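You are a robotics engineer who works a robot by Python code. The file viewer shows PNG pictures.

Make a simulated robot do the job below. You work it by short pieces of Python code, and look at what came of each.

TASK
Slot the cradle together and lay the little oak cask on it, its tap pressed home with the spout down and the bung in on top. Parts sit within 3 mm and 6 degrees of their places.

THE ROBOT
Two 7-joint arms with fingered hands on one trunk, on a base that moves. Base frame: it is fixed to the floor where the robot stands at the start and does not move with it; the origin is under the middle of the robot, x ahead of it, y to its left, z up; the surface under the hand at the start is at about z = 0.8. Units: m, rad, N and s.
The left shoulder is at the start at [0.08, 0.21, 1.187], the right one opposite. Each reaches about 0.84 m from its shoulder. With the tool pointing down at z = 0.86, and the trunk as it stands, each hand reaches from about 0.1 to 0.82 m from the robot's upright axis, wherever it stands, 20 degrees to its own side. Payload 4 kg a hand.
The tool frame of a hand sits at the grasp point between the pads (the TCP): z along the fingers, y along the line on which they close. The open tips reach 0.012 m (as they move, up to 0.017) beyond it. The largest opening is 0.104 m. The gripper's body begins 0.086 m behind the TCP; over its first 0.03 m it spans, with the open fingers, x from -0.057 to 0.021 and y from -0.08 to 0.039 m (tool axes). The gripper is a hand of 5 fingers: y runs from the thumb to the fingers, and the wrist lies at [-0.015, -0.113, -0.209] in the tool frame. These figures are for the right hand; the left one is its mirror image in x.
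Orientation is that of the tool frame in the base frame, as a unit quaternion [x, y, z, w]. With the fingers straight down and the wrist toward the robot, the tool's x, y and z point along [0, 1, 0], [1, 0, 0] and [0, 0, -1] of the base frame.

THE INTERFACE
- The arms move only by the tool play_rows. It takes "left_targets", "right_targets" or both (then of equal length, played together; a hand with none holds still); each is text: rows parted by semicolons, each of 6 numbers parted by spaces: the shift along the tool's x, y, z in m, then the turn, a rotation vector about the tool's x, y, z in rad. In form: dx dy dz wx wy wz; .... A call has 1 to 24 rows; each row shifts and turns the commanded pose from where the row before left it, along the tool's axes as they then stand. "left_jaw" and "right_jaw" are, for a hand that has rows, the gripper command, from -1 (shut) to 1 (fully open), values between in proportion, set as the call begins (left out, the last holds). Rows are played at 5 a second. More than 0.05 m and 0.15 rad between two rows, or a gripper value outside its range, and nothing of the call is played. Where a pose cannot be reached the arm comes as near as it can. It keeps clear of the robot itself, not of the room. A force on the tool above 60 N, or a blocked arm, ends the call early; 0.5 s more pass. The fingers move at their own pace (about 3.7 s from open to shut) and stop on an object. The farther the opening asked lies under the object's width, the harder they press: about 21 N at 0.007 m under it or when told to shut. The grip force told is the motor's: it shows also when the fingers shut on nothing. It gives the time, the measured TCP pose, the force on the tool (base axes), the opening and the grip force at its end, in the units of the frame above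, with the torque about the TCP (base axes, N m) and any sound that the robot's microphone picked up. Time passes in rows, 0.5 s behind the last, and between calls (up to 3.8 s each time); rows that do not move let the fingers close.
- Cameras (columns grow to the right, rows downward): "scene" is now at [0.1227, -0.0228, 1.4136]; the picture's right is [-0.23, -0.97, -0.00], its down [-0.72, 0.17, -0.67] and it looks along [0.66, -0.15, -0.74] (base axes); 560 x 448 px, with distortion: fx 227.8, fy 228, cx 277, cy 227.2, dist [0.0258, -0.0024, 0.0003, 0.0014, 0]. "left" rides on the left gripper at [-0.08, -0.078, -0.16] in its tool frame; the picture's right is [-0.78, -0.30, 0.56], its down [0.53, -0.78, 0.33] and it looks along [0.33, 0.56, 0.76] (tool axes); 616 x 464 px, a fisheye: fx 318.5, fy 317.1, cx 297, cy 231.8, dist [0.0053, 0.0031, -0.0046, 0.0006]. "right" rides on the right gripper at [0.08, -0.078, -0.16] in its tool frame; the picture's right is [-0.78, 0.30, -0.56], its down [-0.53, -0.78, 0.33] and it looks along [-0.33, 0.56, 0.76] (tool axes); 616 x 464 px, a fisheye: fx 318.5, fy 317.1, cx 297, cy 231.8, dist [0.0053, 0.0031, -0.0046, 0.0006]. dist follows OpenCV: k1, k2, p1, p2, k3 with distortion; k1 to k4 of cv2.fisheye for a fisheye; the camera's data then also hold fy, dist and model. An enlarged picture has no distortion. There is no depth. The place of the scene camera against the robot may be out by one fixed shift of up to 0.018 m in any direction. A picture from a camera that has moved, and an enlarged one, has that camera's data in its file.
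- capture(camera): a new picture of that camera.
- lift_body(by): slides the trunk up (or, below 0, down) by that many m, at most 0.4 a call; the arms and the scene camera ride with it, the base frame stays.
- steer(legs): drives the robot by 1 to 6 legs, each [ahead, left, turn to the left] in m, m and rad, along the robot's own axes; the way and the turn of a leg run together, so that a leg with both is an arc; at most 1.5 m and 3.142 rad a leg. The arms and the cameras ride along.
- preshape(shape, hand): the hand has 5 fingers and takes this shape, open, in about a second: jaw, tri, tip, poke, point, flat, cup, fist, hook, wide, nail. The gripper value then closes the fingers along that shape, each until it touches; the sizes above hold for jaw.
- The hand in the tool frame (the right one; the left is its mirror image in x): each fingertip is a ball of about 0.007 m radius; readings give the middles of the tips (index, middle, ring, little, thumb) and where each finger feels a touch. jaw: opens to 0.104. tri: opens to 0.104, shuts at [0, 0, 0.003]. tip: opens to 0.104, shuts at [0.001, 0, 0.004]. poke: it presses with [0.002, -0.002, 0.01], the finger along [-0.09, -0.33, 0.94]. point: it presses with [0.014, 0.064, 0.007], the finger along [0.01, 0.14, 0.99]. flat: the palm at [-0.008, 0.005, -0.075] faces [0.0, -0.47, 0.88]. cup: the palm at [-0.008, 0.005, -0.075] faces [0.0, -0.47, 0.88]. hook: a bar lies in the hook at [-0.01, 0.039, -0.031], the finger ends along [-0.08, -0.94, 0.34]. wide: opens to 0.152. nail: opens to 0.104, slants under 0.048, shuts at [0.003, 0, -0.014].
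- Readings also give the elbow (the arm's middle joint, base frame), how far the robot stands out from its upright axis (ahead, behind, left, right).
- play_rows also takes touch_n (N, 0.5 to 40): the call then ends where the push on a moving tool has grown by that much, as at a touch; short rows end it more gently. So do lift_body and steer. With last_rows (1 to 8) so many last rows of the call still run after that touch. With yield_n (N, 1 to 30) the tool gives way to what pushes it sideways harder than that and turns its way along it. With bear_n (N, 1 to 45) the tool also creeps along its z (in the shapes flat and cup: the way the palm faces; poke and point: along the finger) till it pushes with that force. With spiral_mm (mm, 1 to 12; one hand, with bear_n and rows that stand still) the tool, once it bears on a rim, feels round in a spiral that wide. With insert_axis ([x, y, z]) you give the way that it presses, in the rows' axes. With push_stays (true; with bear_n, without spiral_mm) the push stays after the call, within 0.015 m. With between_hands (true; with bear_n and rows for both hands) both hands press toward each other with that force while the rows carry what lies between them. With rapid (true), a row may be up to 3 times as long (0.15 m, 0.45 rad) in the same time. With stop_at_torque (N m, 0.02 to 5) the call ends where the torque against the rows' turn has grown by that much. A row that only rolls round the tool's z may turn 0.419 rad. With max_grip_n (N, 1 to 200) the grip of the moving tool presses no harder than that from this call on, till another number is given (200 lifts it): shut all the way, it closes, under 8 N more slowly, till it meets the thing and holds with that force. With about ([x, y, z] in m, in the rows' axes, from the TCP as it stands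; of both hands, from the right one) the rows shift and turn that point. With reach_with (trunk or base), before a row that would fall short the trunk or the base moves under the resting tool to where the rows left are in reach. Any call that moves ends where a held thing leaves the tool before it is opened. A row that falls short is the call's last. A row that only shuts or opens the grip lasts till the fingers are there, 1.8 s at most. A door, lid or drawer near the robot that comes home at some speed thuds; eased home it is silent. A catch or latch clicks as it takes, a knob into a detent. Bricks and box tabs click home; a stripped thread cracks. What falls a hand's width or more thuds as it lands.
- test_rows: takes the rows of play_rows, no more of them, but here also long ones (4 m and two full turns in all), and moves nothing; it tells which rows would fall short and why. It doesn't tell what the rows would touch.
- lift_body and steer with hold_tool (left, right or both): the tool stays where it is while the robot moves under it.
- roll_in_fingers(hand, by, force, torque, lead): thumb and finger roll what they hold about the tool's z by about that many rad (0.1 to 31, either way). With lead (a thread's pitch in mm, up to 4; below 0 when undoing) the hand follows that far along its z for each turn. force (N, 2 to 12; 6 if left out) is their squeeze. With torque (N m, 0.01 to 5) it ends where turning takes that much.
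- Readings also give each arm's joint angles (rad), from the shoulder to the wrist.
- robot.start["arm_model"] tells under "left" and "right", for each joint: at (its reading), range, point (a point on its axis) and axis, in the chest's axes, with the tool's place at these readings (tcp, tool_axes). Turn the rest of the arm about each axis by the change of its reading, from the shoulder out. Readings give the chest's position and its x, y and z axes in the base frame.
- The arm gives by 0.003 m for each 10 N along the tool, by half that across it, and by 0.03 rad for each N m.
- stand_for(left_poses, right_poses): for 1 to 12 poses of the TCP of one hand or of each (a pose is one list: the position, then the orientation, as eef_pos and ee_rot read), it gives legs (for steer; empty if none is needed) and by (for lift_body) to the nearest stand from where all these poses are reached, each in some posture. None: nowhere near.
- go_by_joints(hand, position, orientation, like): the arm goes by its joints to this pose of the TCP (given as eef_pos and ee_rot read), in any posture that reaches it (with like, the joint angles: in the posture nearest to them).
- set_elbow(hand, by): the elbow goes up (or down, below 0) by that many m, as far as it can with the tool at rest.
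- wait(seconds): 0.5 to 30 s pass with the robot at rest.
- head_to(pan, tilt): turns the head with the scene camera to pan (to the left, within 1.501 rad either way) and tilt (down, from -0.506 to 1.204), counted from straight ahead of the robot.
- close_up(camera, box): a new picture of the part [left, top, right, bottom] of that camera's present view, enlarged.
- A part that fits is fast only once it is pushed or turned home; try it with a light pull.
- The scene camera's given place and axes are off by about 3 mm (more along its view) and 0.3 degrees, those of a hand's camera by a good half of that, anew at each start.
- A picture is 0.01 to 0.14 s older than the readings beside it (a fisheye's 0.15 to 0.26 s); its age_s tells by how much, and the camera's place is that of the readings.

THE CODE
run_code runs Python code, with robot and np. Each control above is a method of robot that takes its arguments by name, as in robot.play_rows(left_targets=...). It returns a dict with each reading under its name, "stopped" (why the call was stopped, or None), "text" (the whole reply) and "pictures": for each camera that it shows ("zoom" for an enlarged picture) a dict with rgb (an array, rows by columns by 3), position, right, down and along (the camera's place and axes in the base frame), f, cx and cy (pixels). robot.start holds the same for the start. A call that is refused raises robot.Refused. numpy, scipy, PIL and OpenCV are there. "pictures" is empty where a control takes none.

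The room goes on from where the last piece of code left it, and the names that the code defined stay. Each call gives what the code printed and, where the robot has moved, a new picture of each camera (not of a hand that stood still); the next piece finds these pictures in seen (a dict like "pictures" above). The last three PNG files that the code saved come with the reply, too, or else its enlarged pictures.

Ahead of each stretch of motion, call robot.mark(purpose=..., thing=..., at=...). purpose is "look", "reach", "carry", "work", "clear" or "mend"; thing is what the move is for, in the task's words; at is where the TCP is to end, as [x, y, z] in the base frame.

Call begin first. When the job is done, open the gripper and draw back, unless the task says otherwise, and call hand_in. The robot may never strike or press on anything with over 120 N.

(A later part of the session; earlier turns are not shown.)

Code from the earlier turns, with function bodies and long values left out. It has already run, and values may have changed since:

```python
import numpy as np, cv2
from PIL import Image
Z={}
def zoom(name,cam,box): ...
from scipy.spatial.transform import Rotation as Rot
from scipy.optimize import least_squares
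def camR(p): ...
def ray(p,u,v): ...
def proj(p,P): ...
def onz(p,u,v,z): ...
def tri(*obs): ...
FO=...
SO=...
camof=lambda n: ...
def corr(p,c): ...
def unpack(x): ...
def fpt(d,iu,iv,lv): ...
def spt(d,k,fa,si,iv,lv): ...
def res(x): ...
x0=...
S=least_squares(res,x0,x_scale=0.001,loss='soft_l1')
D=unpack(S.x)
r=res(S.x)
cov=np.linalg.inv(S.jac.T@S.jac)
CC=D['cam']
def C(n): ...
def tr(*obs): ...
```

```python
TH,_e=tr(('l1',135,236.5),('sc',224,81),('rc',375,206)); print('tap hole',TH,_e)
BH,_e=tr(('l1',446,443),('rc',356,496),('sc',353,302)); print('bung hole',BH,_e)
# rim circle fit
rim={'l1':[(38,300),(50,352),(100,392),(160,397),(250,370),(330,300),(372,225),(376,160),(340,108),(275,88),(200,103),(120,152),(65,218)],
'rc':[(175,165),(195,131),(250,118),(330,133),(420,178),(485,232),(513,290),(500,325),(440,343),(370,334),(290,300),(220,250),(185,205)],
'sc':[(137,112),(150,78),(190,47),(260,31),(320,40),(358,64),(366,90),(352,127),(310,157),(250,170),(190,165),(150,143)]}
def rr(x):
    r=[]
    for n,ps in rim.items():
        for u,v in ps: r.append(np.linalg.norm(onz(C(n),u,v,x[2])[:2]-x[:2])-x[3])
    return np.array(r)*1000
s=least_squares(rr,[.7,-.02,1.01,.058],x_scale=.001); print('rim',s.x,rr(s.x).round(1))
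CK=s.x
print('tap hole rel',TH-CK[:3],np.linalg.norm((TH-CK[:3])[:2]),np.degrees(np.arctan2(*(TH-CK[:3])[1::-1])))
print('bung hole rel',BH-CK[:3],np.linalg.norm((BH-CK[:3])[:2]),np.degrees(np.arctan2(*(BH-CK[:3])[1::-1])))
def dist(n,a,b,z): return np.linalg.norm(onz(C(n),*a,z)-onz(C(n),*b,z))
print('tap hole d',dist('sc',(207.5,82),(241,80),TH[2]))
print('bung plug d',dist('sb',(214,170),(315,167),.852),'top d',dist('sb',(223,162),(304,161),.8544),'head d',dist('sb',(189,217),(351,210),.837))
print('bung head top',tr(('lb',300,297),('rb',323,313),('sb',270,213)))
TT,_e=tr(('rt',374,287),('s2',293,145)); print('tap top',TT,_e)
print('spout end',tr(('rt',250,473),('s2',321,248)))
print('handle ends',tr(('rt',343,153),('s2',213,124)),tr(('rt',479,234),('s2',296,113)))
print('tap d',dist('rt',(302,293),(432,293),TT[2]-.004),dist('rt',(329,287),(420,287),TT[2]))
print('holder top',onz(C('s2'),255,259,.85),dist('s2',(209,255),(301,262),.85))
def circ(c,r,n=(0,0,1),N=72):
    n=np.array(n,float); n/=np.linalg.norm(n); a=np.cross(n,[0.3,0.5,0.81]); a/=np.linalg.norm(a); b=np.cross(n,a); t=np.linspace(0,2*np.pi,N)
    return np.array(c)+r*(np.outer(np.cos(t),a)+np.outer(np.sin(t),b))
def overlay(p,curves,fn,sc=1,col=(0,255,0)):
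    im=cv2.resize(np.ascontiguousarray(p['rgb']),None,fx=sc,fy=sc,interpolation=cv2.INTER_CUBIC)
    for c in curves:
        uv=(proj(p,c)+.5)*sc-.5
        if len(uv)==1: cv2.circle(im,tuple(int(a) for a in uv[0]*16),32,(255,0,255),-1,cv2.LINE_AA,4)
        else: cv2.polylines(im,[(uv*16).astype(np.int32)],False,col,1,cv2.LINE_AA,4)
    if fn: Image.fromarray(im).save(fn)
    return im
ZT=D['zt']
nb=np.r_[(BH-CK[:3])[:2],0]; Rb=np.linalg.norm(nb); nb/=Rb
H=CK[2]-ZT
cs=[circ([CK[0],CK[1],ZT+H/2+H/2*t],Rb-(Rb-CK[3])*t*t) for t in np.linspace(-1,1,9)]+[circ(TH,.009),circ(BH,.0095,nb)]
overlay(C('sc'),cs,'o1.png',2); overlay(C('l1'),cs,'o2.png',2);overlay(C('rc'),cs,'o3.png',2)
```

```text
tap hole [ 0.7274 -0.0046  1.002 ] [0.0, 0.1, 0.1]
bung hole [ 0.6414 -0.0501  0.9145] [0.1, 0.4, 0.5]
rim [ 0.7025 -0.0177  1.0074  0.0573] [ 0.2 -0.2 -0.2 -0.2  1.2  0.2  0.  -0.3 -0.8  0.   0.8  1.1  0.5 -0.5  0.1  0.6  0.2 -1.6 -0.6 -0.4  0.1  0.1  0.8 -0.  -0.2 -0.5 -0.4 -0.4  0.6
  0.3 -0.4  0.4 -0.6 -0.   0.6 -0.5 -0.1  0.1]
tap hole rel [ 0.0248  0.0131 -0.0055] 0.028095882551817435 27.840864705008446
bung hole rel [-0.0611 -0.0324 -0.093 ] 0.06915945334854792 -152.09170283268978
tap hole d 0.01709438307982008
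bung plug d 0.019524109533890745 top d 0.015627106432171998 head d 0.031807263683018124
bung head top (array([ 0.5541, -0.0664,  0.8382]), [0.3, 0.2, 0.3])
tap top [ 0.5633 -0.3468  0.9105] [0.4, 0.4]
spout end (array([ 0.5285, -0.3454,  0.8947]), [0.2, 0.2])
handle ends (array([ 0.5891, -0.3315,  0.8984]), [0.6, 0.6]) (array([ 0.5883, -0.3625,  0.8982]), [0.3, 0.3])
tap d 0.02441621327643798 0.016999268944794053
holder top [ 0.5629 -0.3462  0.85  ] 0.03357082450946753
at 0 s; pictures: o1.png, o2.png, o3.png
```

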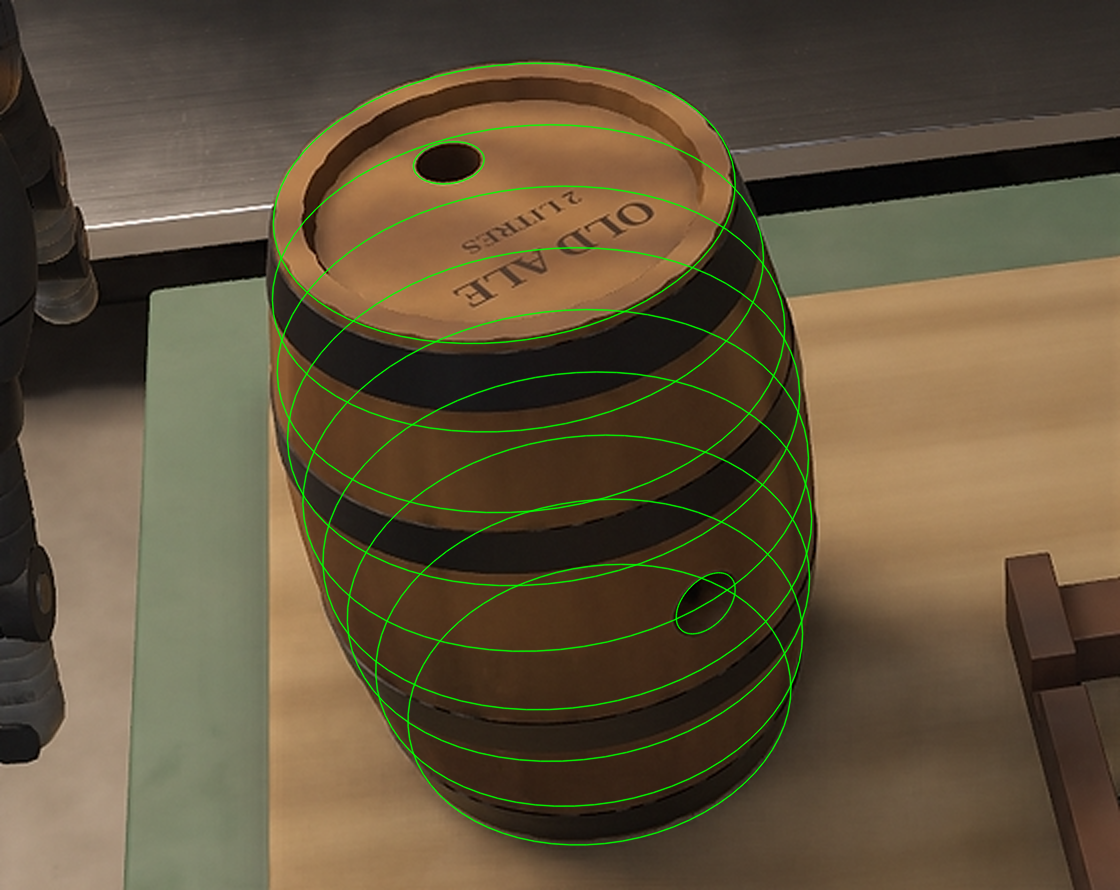

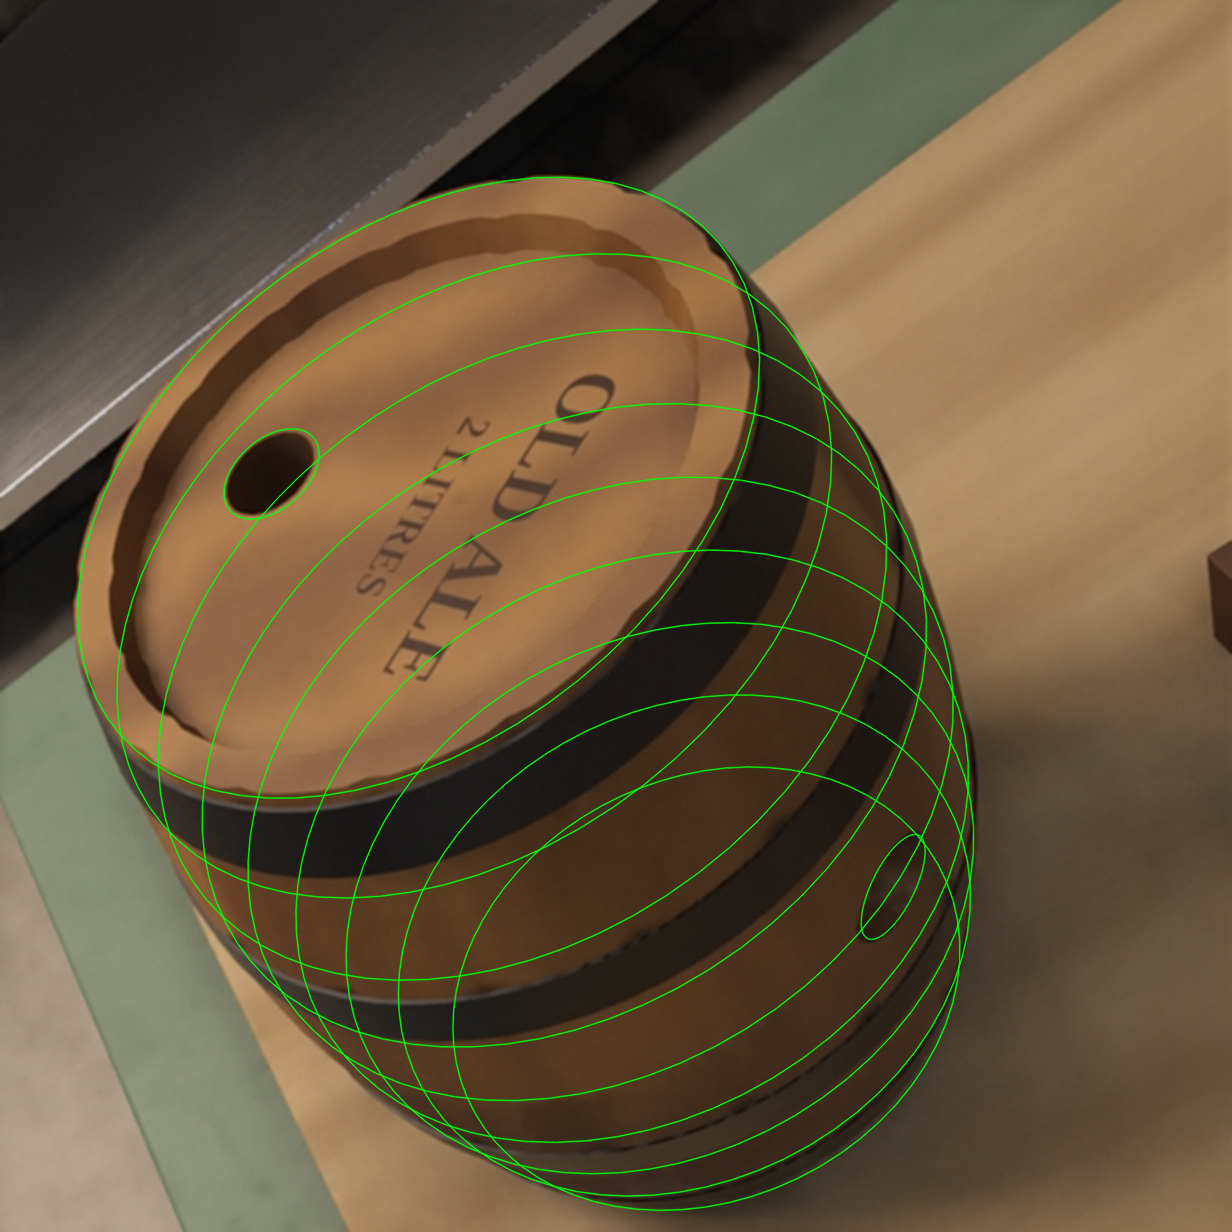

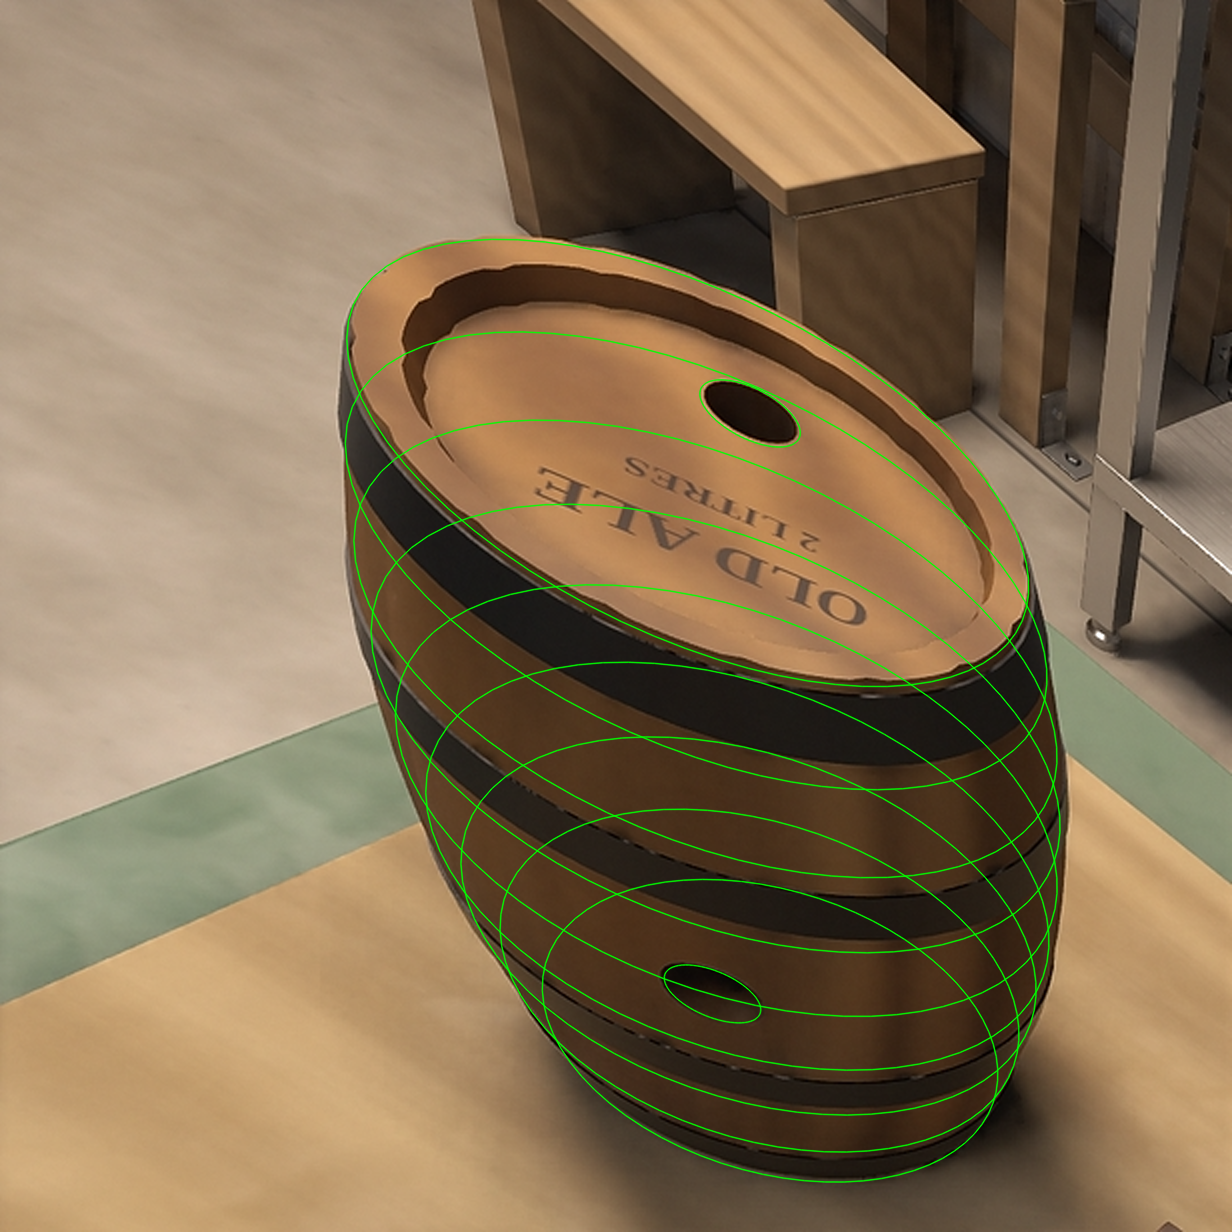

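```python
for k in ['scene','left','right']: Z[k[0]+'0']=robot.start['pictures'][k]
for uv in [(210,298),(300,286),(390,272),(470,261)]: print('edge',onz(C('s0'),*uv,ZT))
print('corner',onz(C('l0'),403,400,ZT),onz(C('l0'),301,147,ZT))
zoom('sbase','scene',[190,270,420,448])
zoom('lbase','left',[380,300,616,464])
# arcs
def onplane(p,u,v,P0,n):
    o,d=ray(p,u,v); return o+d*((np.array(P0)-o)@n)/(d@n)
for k,pts in [(0,[(199,233),(215,250),(240,261),(280,266),(320,263),(360,251),(400,227),(428,202)]),(1,[(139,115),(160,137),(190,147),(220,149),(260,143),(300,127),(330,109),(353,89)])]:
    a=D['s'][k][2]; n=np.array([np.cos(a),np.sin(a),0]); l=np.array([-np.sin(a),np.cos(a),0]); c=np.r_[D['s'][k][:2],ZT]
    Q=np.array([onplane(C('s3'),u,v,c-n*.0056,n)-c for u,v in pts]); q=np.c_[Q@l,Q[:,2]]
    s=least_squares(lambda x:np.linalg.norm(q-x[:2],axis=1)-x[2],[0,.12,.065]); print(k,q.round(4).tolist(),s.x)
zoom('sarm','scene',[60,90,240,370])
```

```text
edge [0.4523 0.0922 0.8212]
edge [ 0.4292 -0.1621  0.8212]
edge [ 0.4123 -0.4384  0.8212]
edge [ 0.393  -0.6965  0.8212]
corner [0.4461 0.1297 0.8212] [0.9296 0.109  0.8212]
0 [[0.0541, 0.0808], [0.045, 0.0697], [0.0319, 0.0611], [0.0118, 0.0548], [-0.0077, 0.0533], [-0.0261, 0.0573], [-0.0428, 0.0685], [-0.0531, 0.081]] [0.0003 0.1186 0.0658]
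1 [[0.0538, 0.0811], [0.0415, 0.0667], [0.0253, 0.0584], [0.0096, 0.0549], [-0.0107, 0.0555], [-0.0299, 0.0621], [-0.0435, 0.0707], [-0.0531, 0.0808]] [0.0009 0.1214 0.0673]
at 0 s; pictures: 023_zoom.png, 024_zoom.png, 025_zoom.png
```

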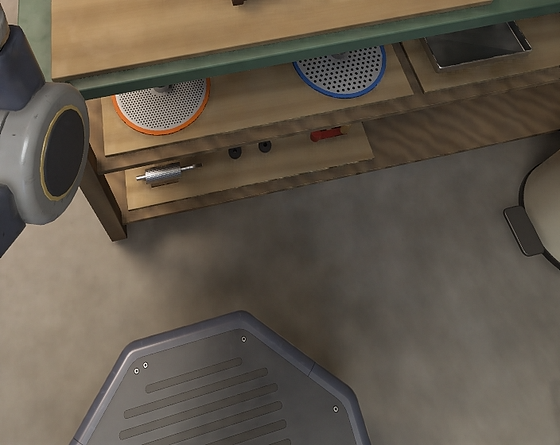

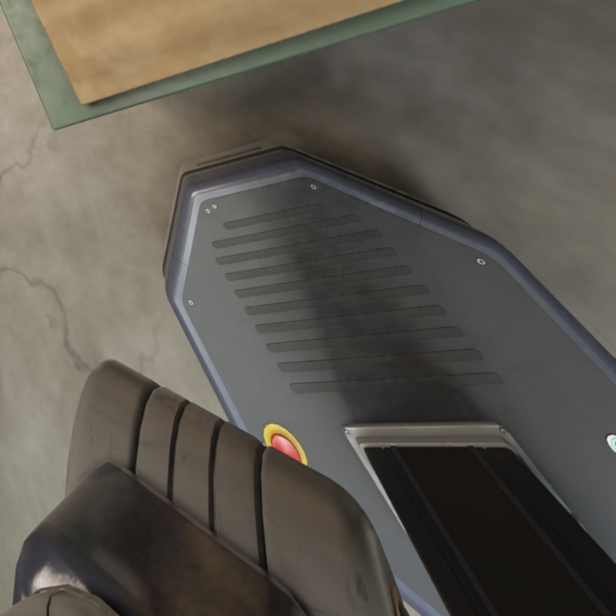

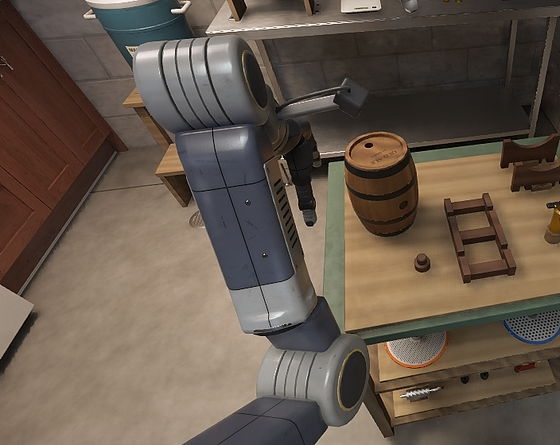

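```python
print('screw',tr(('sbase',243,339),('lbase',313,187)),tr(('sbase',336,409),('lbase',481,261)),tr(('sbase',136,371),('lbase',208,211)))
print('corner',tr(('sbase',243,310),('lbase',285,148)))
print('leg',onz(C('sbase'),126,238,0),onz(C('sbase'),112,241,0))
for z in [.1,.15,.2]: print('shelf',onz(C('sbase'),130,222,z),onz(C('sbase'),540,140,z))
print('bin pedal',onz(C('sbase'),505,210,.02),onz(C('sbase'),525,255,.02))
AM=robot.start['arm_model']
def fk(side,q):
    m=AM[side]; R=np.eye(3); t=np.zeros(3); pts=[];axs=[]
    for i in range(7):
        p=np.array(m['point'][i]); a=np.array(m['axis'][i]); a=a/np.linalg.norm(a)
        pts.append(R@p+t); axs.append(R@a)
        Ri=cv2.Rodrigues(a*(q[i]-m['at'][i]))[0]
        t=t+R@(p-Ri@p); R=R@Ri
    T=np.array(m['tool_axes']).T
    return R@np.array(m['tcp'])+t,R@T,np.array(pts),np.array(axs)
st=robot.start
for s_ in ['left','right']:
    p,R,pts,axs=fk(s_,st[s_+'_joint angles']); Rc=np.array(st['chest axes']).T
    print(Rc@p+st['chest position'],st[s_+'_eef_pos'],np.linalg.norm(pts[3]-pts[1]),np.linalg.norm(pts[5]-pts[3]),R.T@(pts[5]-p),R.T@axs[6])
p,R,pts,axs=fk('left',st['left_joint angles']); W=(Rc@pts.T).T+st['chest position']; print(W, proj(C('sarm'),W))
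for i in [3,5]:
    d=(W[i]-C('sarm')['position'])@C('sarm')['along']; print('mm per px',d/Z['sarm']['f']*1000)
```

```text
screw (array([ 0.2145, -0.0914,  0.2745]), [0.0, 0.0]) (array([ 0.1002, -0.2073,  0.2711]), [0.2, 0.2]) (array([0.2145, 0.0834, 0.2749]), [0.2, 0.2])
corner (array([ 0.2592, -0.1044,  0.1998]), [2.0, 2.0])
leg [0.4667 0.1001 0.    ] [0.468  0.1312 0.    ]
shelf [0.4709 0.0792 0.1   ] [ 0.4218 -0.8654  0.1   ]
shelf [0.4581 0.0752 0.15  ] [ 0.4109 -0.8337  0.15  ]
shelf [0.4453 0.0712 0.2   ] [ 0.3999 -0.8019  0.2   ]
bin pedal [ 0.3204 -0.7442  0.02  ] [ 0.232  -0.7359  0.02  ]
[0.5313 0.0818 1.0803] [0.5357, 0.0817, 1.0799] 0.3006657944154564 0.3006879777995025 [ 0.015  -0.1135 -0.2093] [-0.     -0.6018 -0.7986]
[ 0.4768 -0.3466  1.1455] [0.4802, -0.3481, 1.1435] 0.30076419345506444 0.3006700532686148 [-0.0149 -0.1134 -0.2092] [-0.      0.6018  0.7987]
[[0.0799 0.2096 1.2563]
 [0.0799 0.2096 1.1863]
 [0.1479 0.173  1.14  ]
 [0.2954 0.0885 1.0152]
 [0.3236 0.0968 1.1087]
 [0.418  0.0969 1.2896]
 [0.46   0.0968 1.2336]] [[-1076.2979  1556.4376]
 [ -314.9858  1056.7989]
 [   67.8602   634.1408]
 [  311.864    385.0514]
 [  274.5897   321.9051]
 [  196.8854    89.2174]
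 [  238.7154   124.063 ]]
mm per px 1.0655617287649863
mm per px 0.7291816179872387
at 0 s; pictures: none, as the robot has not moved
```

```python
import time
def Rz(a): return Rot.from_rotvec([0,0,a]).as_matrix()
def Rv(v): return Rot.from_rotvec(np.array(v,float)).as_matrix()
def down(yaw): return Rz(np.radians(yaw))@np.array([[0,1,0],[1,0,0],[0,0,-1.]]).T
def mk(y,z):
    z=np.array(z,float); z/=np.linalg.norm(z); y=np.array(y,float); y=y-z*(y@z); y/=np.linalg.norm(y); return np.array([np.cross(y,z),y,z]).T
def ik(side,P,R,stand,q0=None,it=120):
    bx,by,h,zc=stand; Rb_=Rz(h); p=Rb_.T@(np.array(P)-[bx,by,zc])-[.006,0,0]; R=Rb_.T@R
    m=AM[side]; rg=np.array(m['range']); q=np.array(m['at'] if q0 is None else q0,float)
    for k in range(it):
        pp,RR,pts,axs=fk(side,q); e=np.r_[p-pp,.25*cv2.Rodrigues(R@RR.T)[0].ravel()]
        J=np.r_[np.cross(axs,pp-pts).T,.25*axs.T]; Ji=J.T@np.linalg.inv(J@J.T+1e-4*np.eye(6))
        g=np.exp(-(q-rg[:,0])/.25)-np.exp(-(rg[:,1]-q)/.25)
        dq=Ji@e+(np.eye(7)-Ji@J)@g*(.3 if k<it-10 else 0); n=np.abs(dq).max()
        if n>.2: dq*=.2/n
        q=np.clip(q+dq,rg[:,0],rg[:,1])
        if n<2e-4: break
    return q,np.linalg.norm(e),np.minimum(q-rg[:,0],rg[:,1]-q),(Rb_@pts.T).T+[bx,by,zc]
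AT=np.radians(27.87); f0=np.array([np.cos(AT),np.sin(AT),0]); l0=np.array([-f0[1],f0[0],0]); UP=np.array([0,0,1.])
AF=D['f'][2]; f1=np.array([np.cos(AF),np.sin(AF),0]); l1=np.array([-f1[1],f1[0],0])
K0=np.array([CK[0],CK[1],ZT+H/2]); K1=np.array([D['f'][0],D['f'][1],ZT+.12])
Rk=Rz(AF-AT)@Rv(l0*np.pi/2); tau=np.radians(10)
def cg(s,end):
    R=mk(f0,s*l0*np.cos(tau)-UP*np.sin(tau)); P=-s*l0*.06+UP*.012
    return (K1+Rk@P,Rk@R) if end else (K0+P,R)
KP=[('sad2','right',[.808,-.385,.865],down(-2)),('slot','right',[.545,-.188,.865],down(-2)),('tap','right',[.563,-.347,.885],down(87.7)),('tapin','right',[.727,-.005,1.08],down(-62)),
('ck0R','right',*cg(1,0)),('ck0L','left',*cg(-1,0)),('ck1R','right',*cg(1,1)),('ck1L','left',*cg(-1,1)),('bung','left',[.554,-.066,.85],down(-30)),('bin','right',[.6,-.19,1.04],down(20))]
t=time.time()
for stand in [(.12,0,0,1.186),(.12,0,0,1.3),(.12,0,0,1.4),(.12,-.06,0.15,1.25),(.12,-.06,0.15,1.4),(.12,-.1,0.3,1.3)]:
    print(stand)
    for n,s_,P,R in KP:
        q,e,mg,W=ik(s_,P,R,stand); print('  ',n,round(e,4),'minmargin j%d %.2f'%(mg.argmin()+1,mg.min()),q.round(2),'elbow',W[3].round(2))
print(time.time()-t)
```

```text
(0.12, 0, 0, 1.186)
   sad2 0.0 minmargin j4 0.76 [ 0.64  1.05 -0.76  0.79  0.71 -1.03 -0.1 ] elbow [ 0.39 -0.37  1.03]
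   slot 0.0 minmargin j4 0.43 [ 0.86  0.07 -0.93  2.13 -0.02 -1.54  0.12] elbow [ 0.19 -0.23  0.89]
   tap 0.0 minmargin j6 0.54 [ 1.25  1.32 -1.58  1.28  1.98 -1.46 -1.56] elbow [ 0.27 -0.49  1.11]
   tapin 0.0001 minmargin j6 0.16 [-0.26  1.87 -1.89  0.66  1.39 -1.84  1.86] elbow [ 0.48 -0.15  1.28]
   ck0R 0.0 minmargin j4 0.30 [ 0.26  1.   -0.43  0.33  1.82 -1.49 -0.36] elbow [ 0.43 -0.28  1.01]
   ck0L 0.0 minmargin j4 0.86 [-0.75  0.01  0.59  1.7   0.78 -0.39  0.68] elbow [0.18 0.21 0.89]
   ck1R 0.0 minmargin j6 0.38 [ 1.06  1.25 -1.54  1.01  2.19 -1.63  1.35] elbow [ 0.32 -0.47  1.09]
   ck1L 0.0 minmargin j6 0.32 [-0.85  1.52  2.    1.17 -0.92 -1.69  0.92] elbow [ 0.38 -0.03  1.18]
   bung 0.0 minmargin j6 0.57 [-0.74  0.34  0.08  1.74 -0.11 -1.44  0.11] elbow [0.26 0.16 0.9 ]
   bin 0.0 minmargin j4 0.62 [ 1.04  1.45 -1.24  1.95  1.26 -1.36  0.52] elbow [ 0.33 -0.47  1.14]
(0.12, 0, 0, 1.3)
   sad2 0.0 minmargin j4 0.45 [ 0.54  0.97 -0.73  0.49  0.76 -0.73 -0.27] elbow [ 0.4  -0.34  1.12]
   slot 0.0 minmargin j4 0.69 [ 0.72 -0.2  -0.65  1.88 -0.08 -1.08 -0.07] elbow [ 0.13 -0.17  1.01]
   tap 0.0 minmargin j6 0.61 [ 1.2   1.06 -1.57  1.08  1.77 -1.4  -1.73] elbow [ 0.27 -0.46  1.15]
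   tapin 0.0 minmargin j6 0.28 [-0.22  1.66 -1.86  0.73  1.26 -1.72  2.  ] elbow [ 0.49 -0.16  1.33]
   ck0R 0.2268 minmargin j4 0.00 [ 0.11  1.24 -0.25  0.03  1.74 -1.55 -0.99] elbow [ 0.47 -0.24  1.19]
   ck0L 0.0 minmargin j5 0.96 [-0.72  0.    0.56  1.33  1.91 -0.28 -0.49] elbow [0.18 0.21 1.  ]
   ck1R 0.0 minmargin j6 0.42 [ 0.95  1.05 -1.52  0.72  2.04 -1.59  1.11] elbow [ 0.33 -0.43  1.15]
   ck1L 0.0 minmargin j6 0.34 [-0.74  0.79  1.03  0.91  0.24 -1.66  1.32] elbow [0.34 0.06 1.08]
   bung 0.0 minmargin j6 0.95 [-0.7   0.19  0.03  1.5  -0.1  -1.06  0.17] elbow [0.23 0.19 1.  ]
   bin 0.0 minmargin j4 0.61 [ 1.1   1.04 -1.41  1.96  0.87 -1.29  0.39] elbow [ 0.3  -0.45  1.15]
(0.12, 0, 0, 1.4)
   sad2 0.1615 minmargin j4 0.00 [ 0.32  1.09 -0.52  0.03  1.19 -0.4  -0.89] elbow [ 0.45 -0.29  1.25]
   slot 0.0 minmargin j2 0.93 [ 0.71 -0.22 -0.59  1.56 -0.06 -0.74 -0.11] elbow [ 0.13 -0.16  1.11]
   tap 0.0 minmargin j6 0.61 [ 1.04  0.82 -1.31  0.75  1.5  -1.4  -1.96] elbow [ 0.29 -0.4   1.19]
   tapin 0.0 minmargin j6 0.29 [-0.25  1.29 -1.38  0.64  0.66 -1.72  1.96] elbow [ 0.48 -0.16  1.32]
   ck0R 0.4168 minmargin j4 0.00 [ 0.04  1.31 -0.26  0.03  1.79 -1.62 -1.42] elbow [ 0.48 -0.22  1.3 ]
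   ck0L 0.0 minmargin j5 0.81 [-0.97  0.22  1.16  0.85  2.05 -0.64 -1.02] elbow [0.21 0.15 1.11]
   ck1R 0.0 minmargin j4 0.01 [ 0.56  0.94 -0.66  0.04  1.32 -1.64  0.71] elbow [ 0.39 -0.34  1.21]
   ck1L 0.0 minmargin j4 0.43 [-0.55  0.8   1.09  0.46  0.14 -1.37  1.1 ] elbow [0.37 0.09 1.18]
   bung 0.0 minmargin j4 1.14 [-0.7   0.18  0.03  1.18 -0.14 -0.73  0.22] elbow [0.22 0.19 1.1 ]
   bin 0.0 minmargin j6 0.65 [ 0.96  0.3  -1.    1.83  0.41 -1.35 -0.21] elbow [ 0.23 -0.28  1.11]
(0.12, -0.06, 0.15, 1.25)
   sad2 0.0 minmargin j4 0.92 [ 0.79  0.83 -0.74  0.96  0.54 -0.99 -0.02] elbow [ 0.39 -0.39  1.04]
   slot 0.0 minmargin j3 0.45 [ 1.21  0.99 -2.12  2.07  0.17 -1.29  1.39] elbow [ 0.34 -0.49  1.09]
   tap 0.0 minmargin j1 0.40 [ 1.47  1.15 -1.67  1.42  1.82 -1.34 -1.5 ] elbow [ 0.28 -0.53  1.13]
   tapin 0.0001 minmargin j6 0.20 [-0.19  1.78 -1.94  0.71  1.42 -1.81  2.03] elbow [ 0.51 -0.17  1.32]
   ck0R 0.0 minmargin j4 0.33 [ 0.34  0.85 -0.38  0.37  1.79 -1.41 -0.46] elbow [ 0.44 -0.3   1.04]
   ck0L 0.0 minmargin j1 1.14 [-0.73  0.1   0.66  1.41  1.35 -0.51 -0.01] elbow [0.17 0.14 0.95]
   ck1R 0.0 minmargin j6 0.52 [ 1.28  1.08 -1.6   1.15  2.05 -1.49  1.36] elbow [ 0.32 -0.5   1.11]
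   ck1L 0.0 minmargin j6 0.23 [-0.83  1.17  1.65  0.93 -0.5  -1.78  1.01] elbow [ 0.37 -0.03  1.14]
   bung 0.0 minmargin j6 0.79 [-0.68  0.23  0.05  1.63  0.01 -1.22 -0.04] elbow [0.21 0.13 0.95]
   bin 0.0 minmargin j4 0.47 [ 1.14  1.32 -1.43  2.09  1.   -1.32  0.72] elbow [ 0.37 -0.51  1.17]
(0.12, -0.06, 0.15, 1.4)
   sad2 0.0 minmargin j4 0.33 [ 0.6   0.83 -0.75  0.37  0.78 -0.49 -0.27] elbow [ 0.41 -0.36  1.19]
   slot 0.0 minmargin j2 0.84 [ 0.68 -0.32 -0.56  1.62 -0.24 -0.71  0.11] elbow [ 0.13 -0.21  1.12]
   tap 0.0 minmargin j6 0.54 [ 1.32  0.61 -1.21  1.03  1.23 -1.46 -1.84] elbow [ 0.28 -0.42  1.15]
   tapin 0.0 minmargin j6 0.26 [-0.21  1.32 -1.47  0.62  0.78 -1.75  2.06] elbow [ 0.51 -0.17  1.33]
   ck0R 0.3316 minmargin j4 0.00 [ 0.16  1.18 -0.22  0.03  1.82 -1.53 -1.3 ] elbow [ 0.5  -0.26  1.27]
   ck0L 0.0 minmargin j4 0.70 [-0.68  0.3   0.94  0.73  1.81 -0.77 -0.91] elbow [0.22 0.11 1.11]
   ck1R 0.0 minmargin j6 0.48 [ 1.01  0.76 -1.24  0.61  1.68 -1.53  1.  ] elbow [ 0.35 -0.42  1.18]
   ck1L 0.0 minmargin j4 0.20 [-0.46  0.88  1.05  0.24  0.03 -1.35  1.04] elbow [0.37 0.08 1.2 ]
   bung 0.0 minmargin j4 1.15 [-0.68  0.18  0.04  1.18  0.03 -0.72 -0.05] elbow [0.19 0.14 1.1 ]
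   bin 0.0 minmargin j6 0.62 [ 0.87  0.11 -0.81  1.94  0.23 -1.39 -0.2 ] elbow [ 0.23 -0.28  1.1 ]
(0.12, -0.1, 0.3, 1.3)
   sad2 0.0 minmargin j1 0.97 [ 0.9   0.65 -0.63  1.02  0.4  -0.93 -0.05] elbow [ 0.39 -0.38  1.05]
   slot 0.0 minmargin j4 0.58 [ 0.61 -0.38 -0.53  1.99 -0.33 -1.03  0.24] elbow [ 0.13 -0.25  1.03]
   tap 0.0 minmargin j1 0.23 [ 1.64  0.56 -1.19  1.47  1.17 -1.72 -1.58] elbow [ 0.27 -0.43  1.04]
   tapin 0.0 minmargin j6 0.23 [-0.08  1.7  -1.96  0.78  1.42 -1.77  2.17] elbow [ 0.54 -0.18  1.35]
   ck0R 0.0002 minmargin j4 0.29 [ 0.44  0.77 -0.33  0.32  1.78 -1.38 -0.58] elbow [ 0.45 -0.31  1.07]
   ck0L 0.0 minmargin j4 1.06 [-0.72  0.27  0.75  1.1   1.48 -0.69 -0.35] elbow [0.19 0.08 1.01]
   ck1R 0.0 minmargin j1 0.38 [ 1.49  0.93 -1.63  1.19  1.92 -1.44  1.33] elbow [ 0.33 -0.51  1.12]
   ck1L 0.0 minmargin j6 0.33 [-0.69  0.98  1.13  0.57 -0.04 -1.68  1.13] elbow [0.35 0.02 1.13]
   bung 0.0 minmargin j6 0.95 [-0.68  0.24  0.03  1.44  0.11 -1.05 -0.19] elbow [0.18 0.1  1.  ]
   bin 0.0 minmargin j4 0.40 [ 1.3   1.09 -1.57  2.17  0.73 -1.36  0.75] elbow [ 0.38 -0.51  1.16]
1.3730735778808594
at 0 s; pictures: none, as the robot has not moved
```

```python
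LAST=dict(robot.start)
def upd(r,show=('right','left')):
    LAST.update({k:v for k,v in r.items() if k!='pictures'})
    print('t',r.get('clock'),'stopped:',r.get('stopped'))
    for s in show:
        if s+'_eef_pos' in r: print(' ',s,'pos',r[s+'_eef_pos'],'q',r[s+'_ee_rot'],'F',r[s+'_contact_force'],'T',r[s+'_torque'],'w',r[s+'_gripper_width'],'grip',r[s+'_finger_force'])
    return r
def pose(s): return np.array(LAST[s+'_eef_pos'],float),Rot.from_quat(LAST[s+'_ee_rot']).as_matrix()
robot.mark(purpose='reach',thing='first cradle saddle',at=[0.7195,-0.378,0.866])
r=upd(robot.steer(legs=[[0.12,0,0]]))
print(r['text'])
```

```text
t 1.8 stopped: None
  right pos [0.602, -0.3474, 1.143] q [0.708, 0.706, 0.0, -0.002] F [0.8, -0.1, -0.9] T [-0.01, 0.0, 0.01] w 0.1037 grip 0.1
  left pos [0.6559, 0.0806, 1.0792] q [0.708, 0.707, -0.001, -0.003] F [-0.3, -0.1, -1.0] T [-0.03, 0.0, -0.01] w 0.1037 grip 0.1
clock: 1.8
left_eef_pos: [0.6559, 0.0806, 1.0792]
left_ee_rot: [0.708, 0.707, -0.001, -0.003]
left_contact_force: [-0.3, -0.1, -1.0]
left_torque: [-0.03, 0.0, -0.01]
left_gripper_width: 0.1037
left_finger_force: 0.1
left_shape: jaw
left_fingertips: [[-0.006, 0.0576, 0.0031], [0.011, 0.0593, 0.0042], [0.0282, 0.0606, 0.0005], [0.0428, 0.0574, -0.0189], [-0.0003, -0.0589, 0.0021]]
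left_joint angles: [-0.492, 1.03, 0.223, 1.677, -0.421, -2.014, -0.002]
left_elbow: [0.4165, 0.0885, 1.0146]
right_eef_pos: [0.602, -0.3474, 1.143]
right_ee_rot: [0.708, 0.706, 0.0, -0.002]
right_contact_force: [0.8, -0.1, -0.9]
right_torque: [-0.01, 0.0, 0.01]
right_gripper_width: 0.1037
right_finger_force: 0.1
right_shape: jaw
right_fingertips: [[0.0057, 0.0586, 0.0034], [-0.0106, 0.0585, 0.0041], [-0.0279, 0.0587, 0.0006], [-0.0431, 0.0576, -0.0185], [0.0001, -0.0592, 0.0022]]
right_joint angles: [0.92, 1.306, -0.511, 1.712, 0.977, -2.014, 0.25]
right_elbow: [0.365, -0.4405, 1.0906]
trunk travel left (down, up): [-0.562, 0.278]
robot x, y, heading: [0.1199, 0.0016, -0.0]
stands out: [0.612, 0.27, 0.296, 0.515]
chest position: [0.1254, -0.0014, 1.1854]
chest axes: [[1.0, -0.001, -0.0038], [0.001, 1.0, 0.0013], [0.0038, -0.0013, 1.0]]
head pan, tilt: [-0.232, 0.829]
at 2 s; pictures: scene, right, left
```

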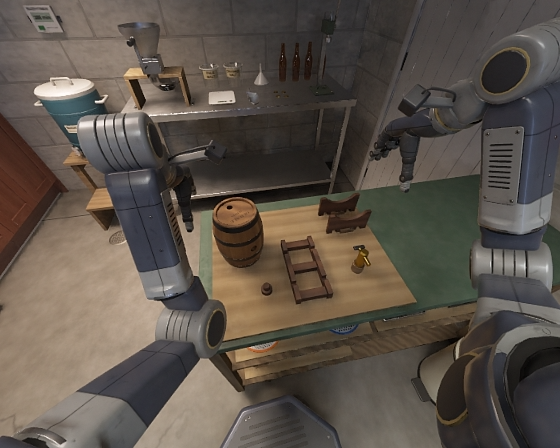

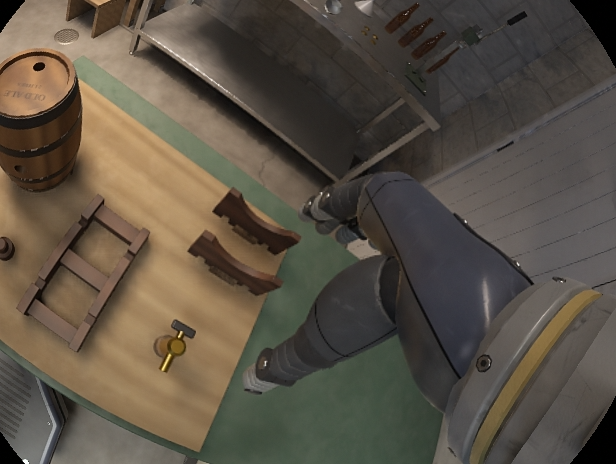

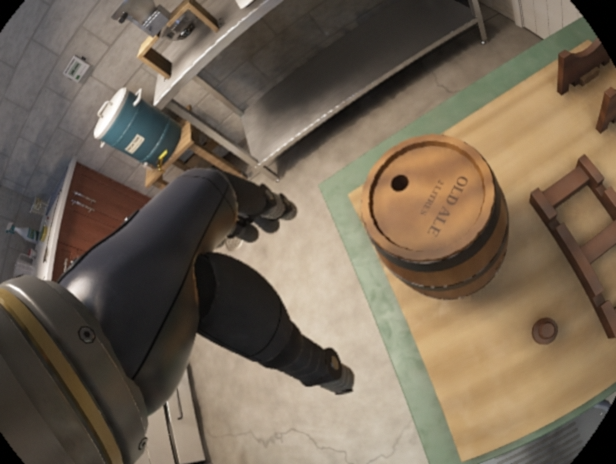

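```python
FD=D['fd']; SD=D['sd']
def frame_curves(P,R):
    L,un,g,vo,vi,h,hn=FD; us=[-L,-un-g/2,-un+g/2,un-g/2,un+g/2,L]; cs=[]
    for a,b in [(vo,vi),(-vi,-vo)]:
        for i in (0,2,4): cs.append([(us[i],a,h),(us[i+1],a,h),(us[i+1],b,h),(us[i],b,h),(us[i],a,h)])
        cs.append([(-L,a,h),(-L,a,0),(-L,b,0),(-L,b,h)])
    return [np.array(c)@R.T+P for c in cs]
def saddle_outline():
    t,v0,v1,v2,v3,h,hn=SD; rad=.0665; zc=h+np.sqrt(rad**2-v1**2)
    arc=[(v,zc-np.sqrt(rad**2-v*v)) for v in np.linspace(-v1,v1,15)]
    return np.array([(v0,h),(v0,0),(v2,0),(v2,hn),(v3,hn),(v3,0),(-v3,0),(-v3,hn),(-v2,hn),(-v2,0),(-v0,0),(-v0,h)]+arc+[(v0,h)])
def saddle_curves(P,R):
    o=saddle_outline(); t=SD[0]
    return [np.c_[np.full(len(o),-t/2),o]@R.T+P,np.c_[np.full(len(o)-11,t/2),o[11:]]@R.T+P]
def cask_curves(P,R,n=3):
    # local: z axis to tap end, x toward tap hole side (down when laid)
    cs=[circ([0,0,H/2*t],.0698-(.0698-CK[3])*t*t) for t in np.linspace(-1,1,n)]+[circ([.0281,0,H/2-.0055],.0085),circ([-.0692,0,0],.0103,(1,0,0))]
    return [c@R.T+P for c in cs]
PF=np.r_[D['f'][:2],ZT]; RF=Rz(AF)
PS=[np.r_[D['s'][k][:2],ZT] for k in (0,1)]; RS=[Rz(D['s'][k][2]) for k in (0,1)]
PB=np.array([.5543,-.0663,ZT])
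world=frame_curves(PF,RF)+saddle_curves(PS[0],RS[0])+saddle_curves(PS[1],RS[1])+cask_curves(K0,Rz(AT))+[circ(TT,.0085),circ(PB+UP*.0332,.0078),circ(PB+UP*.017,.016)]
zoom('rA1','right',[180,180,310,305]); zoom('rA2','right',[15,190,175,355]); zoom('lA1','left',[355,125,616,350]); zoom('sA1','scene',[270,185,385,310])
overlay(C('rA1'),world,'o1.png',1); overlay(C('rA2'),world,'o2.png',1); overlay(C('lA1'),world,'o3.png',2)
```

```text
at 2 s; pictures: o1.png, o2.png, o3.png
```

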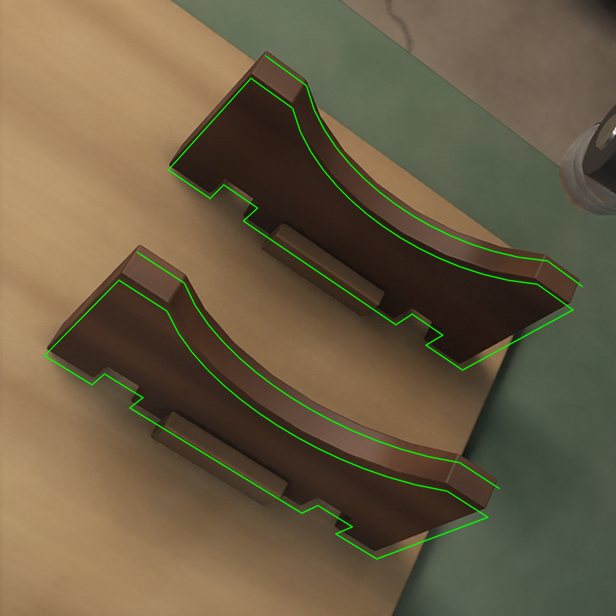

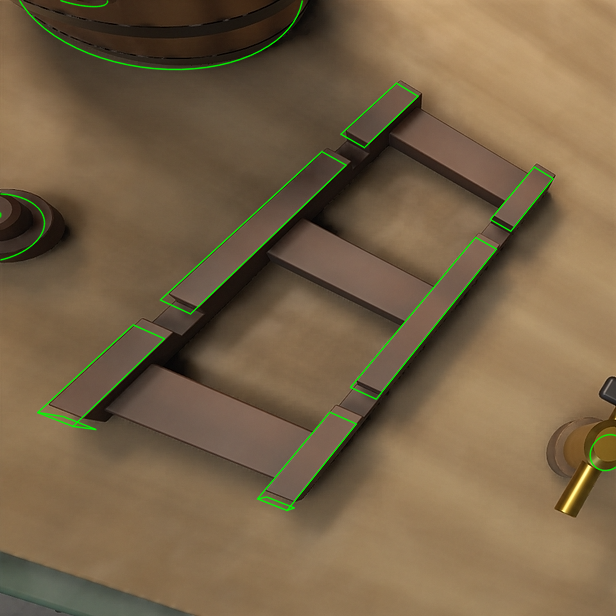

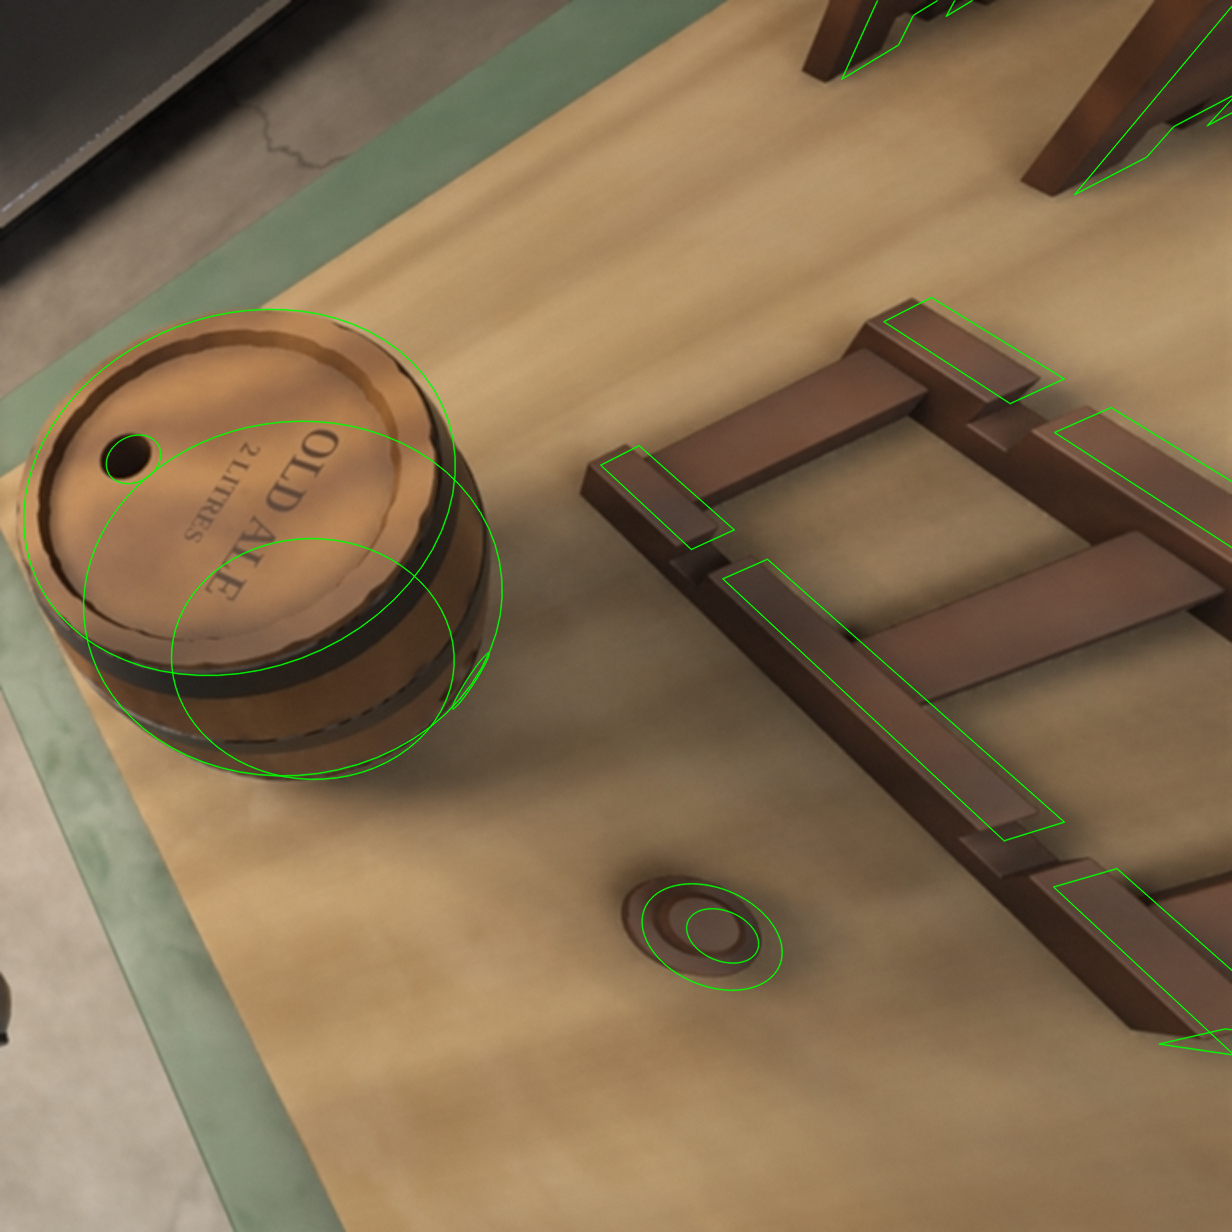

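```python
for n in ['rA1','lA1','sA1']: print(n,Z[n]['position'],Z[n]['along'],Z[n]['right'],Z[n]['age_s'])
r=upd(robot.wait(seconds=0.5)); print(r['robot x, y, heading'],r['chest position'],r['chest axes'])
zoom('rB1','right',[180,180,310,305]); zoom('rB2','right',[15,190,175,355]); zoom('lB1','left',[355,125,616,350]); zoom('sB1','scene',[270,185,385,310])
for n in ['rB1','lB1','sB1']: print(n,Z[n]['position'],Z[n]['along'],Z[n]['right'],Z[n]['age_s'])
overlay(C('sB1'),world,'o1.png',1); overlay(C('rB2'),world,'o2.png',1); overlay(C('lB1'),world,'o3.png',1)
```

```text
rA1 [ 0.5243 -0.2693  1.3022] [ 0.5529 -0.3316 -0.7644] [ 0.2975 -0.7783  0.5529] 0.21
lA1 [ 0.5787 -0.0006  1.2377] [ 0.5528  0.3362 -0.7625] [-0.299  -0.7741 -0.5581] 0.202
sA1 [ 0.2445 -0.023   1.4134] [ 0.6541 -0.1551 -0.7403] [-0.2312 -0.9729 -0.0004] 0.094
t 2.3 stopped: None
  right pos [0.6003, -0.3478, 1.1434] q [0.709, 0.705, 0.0, -0.002] F [0.0, 0.0, 0.6] T [0.0, -0.01, 0.01] w 0.1037 grip 0.0
  left pos [0.6538, 0.0805, 1.0794] q [0.708, 0.706, -0.001, -0.002] F [-0.4, -0.2, 0.7] T [-0.03, 0.0, 0.01] w 0.1037 grip 0.0
[0.12, 0.0016, -0.0] [0.1227, -0.0009, 1.1865] [[1.0, -0.001, -0.0029], [0.001, 1.0, 0.0013], [0.0029, -0.0013, 1.0]]
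rB1 [ 0.5234 -0.2689  1.3046] [ 0.5545 -0.3322 -0.7631] [ 0.2969 -0.7776  0.5543] 0.189
lB1 [ 0.5788 -0.0003  1.2398] [ 0.5531  0.335  -0.7629] [-0.2987 -0.775  -0.5568] 0.214
sB1 [ 0.2433 -0.023   1.4135] [ 0.6547 -0.1552 -0.7398] [-0.2313 -0.9729 -0.0006] 0.073
at 2 s; pictures: scene, o1.png, o2.png, o3.png
```

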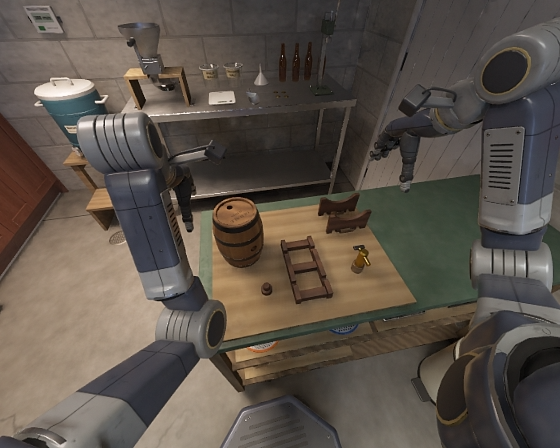

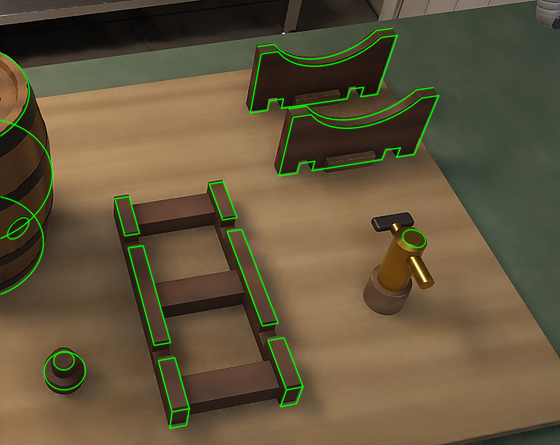

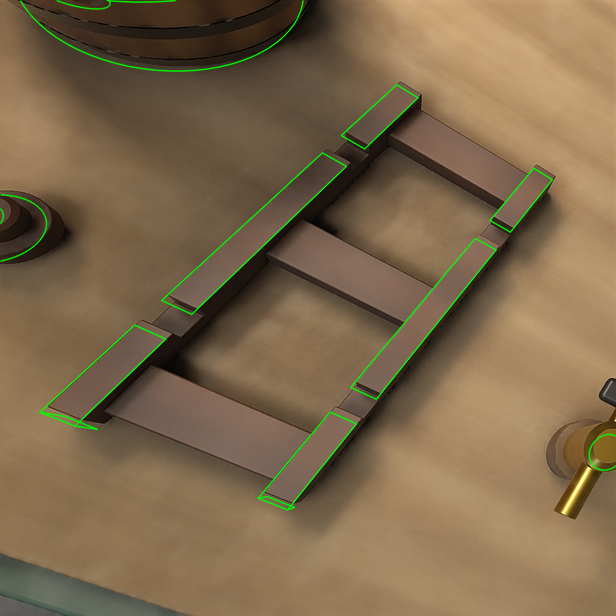

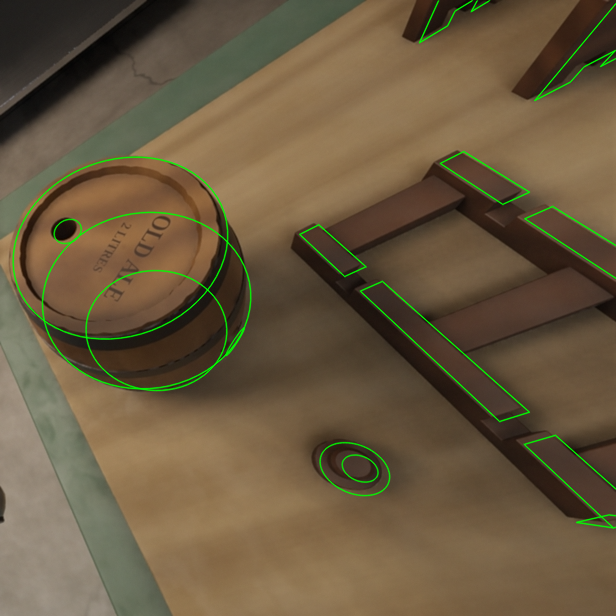

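```python
for n,fn in [('rB1','o1.png'),('rB2','o2.png')]: Image.fromarray(Z[n]['rgb']).save(fn)
zoom('sB2','scene',[268,228,345,308]); Image.fromarray(Z['sB2']['rgb']).save('o3.png')
```

```text
at 2 s; pictures: o1.png, o2.png, o3.png
```

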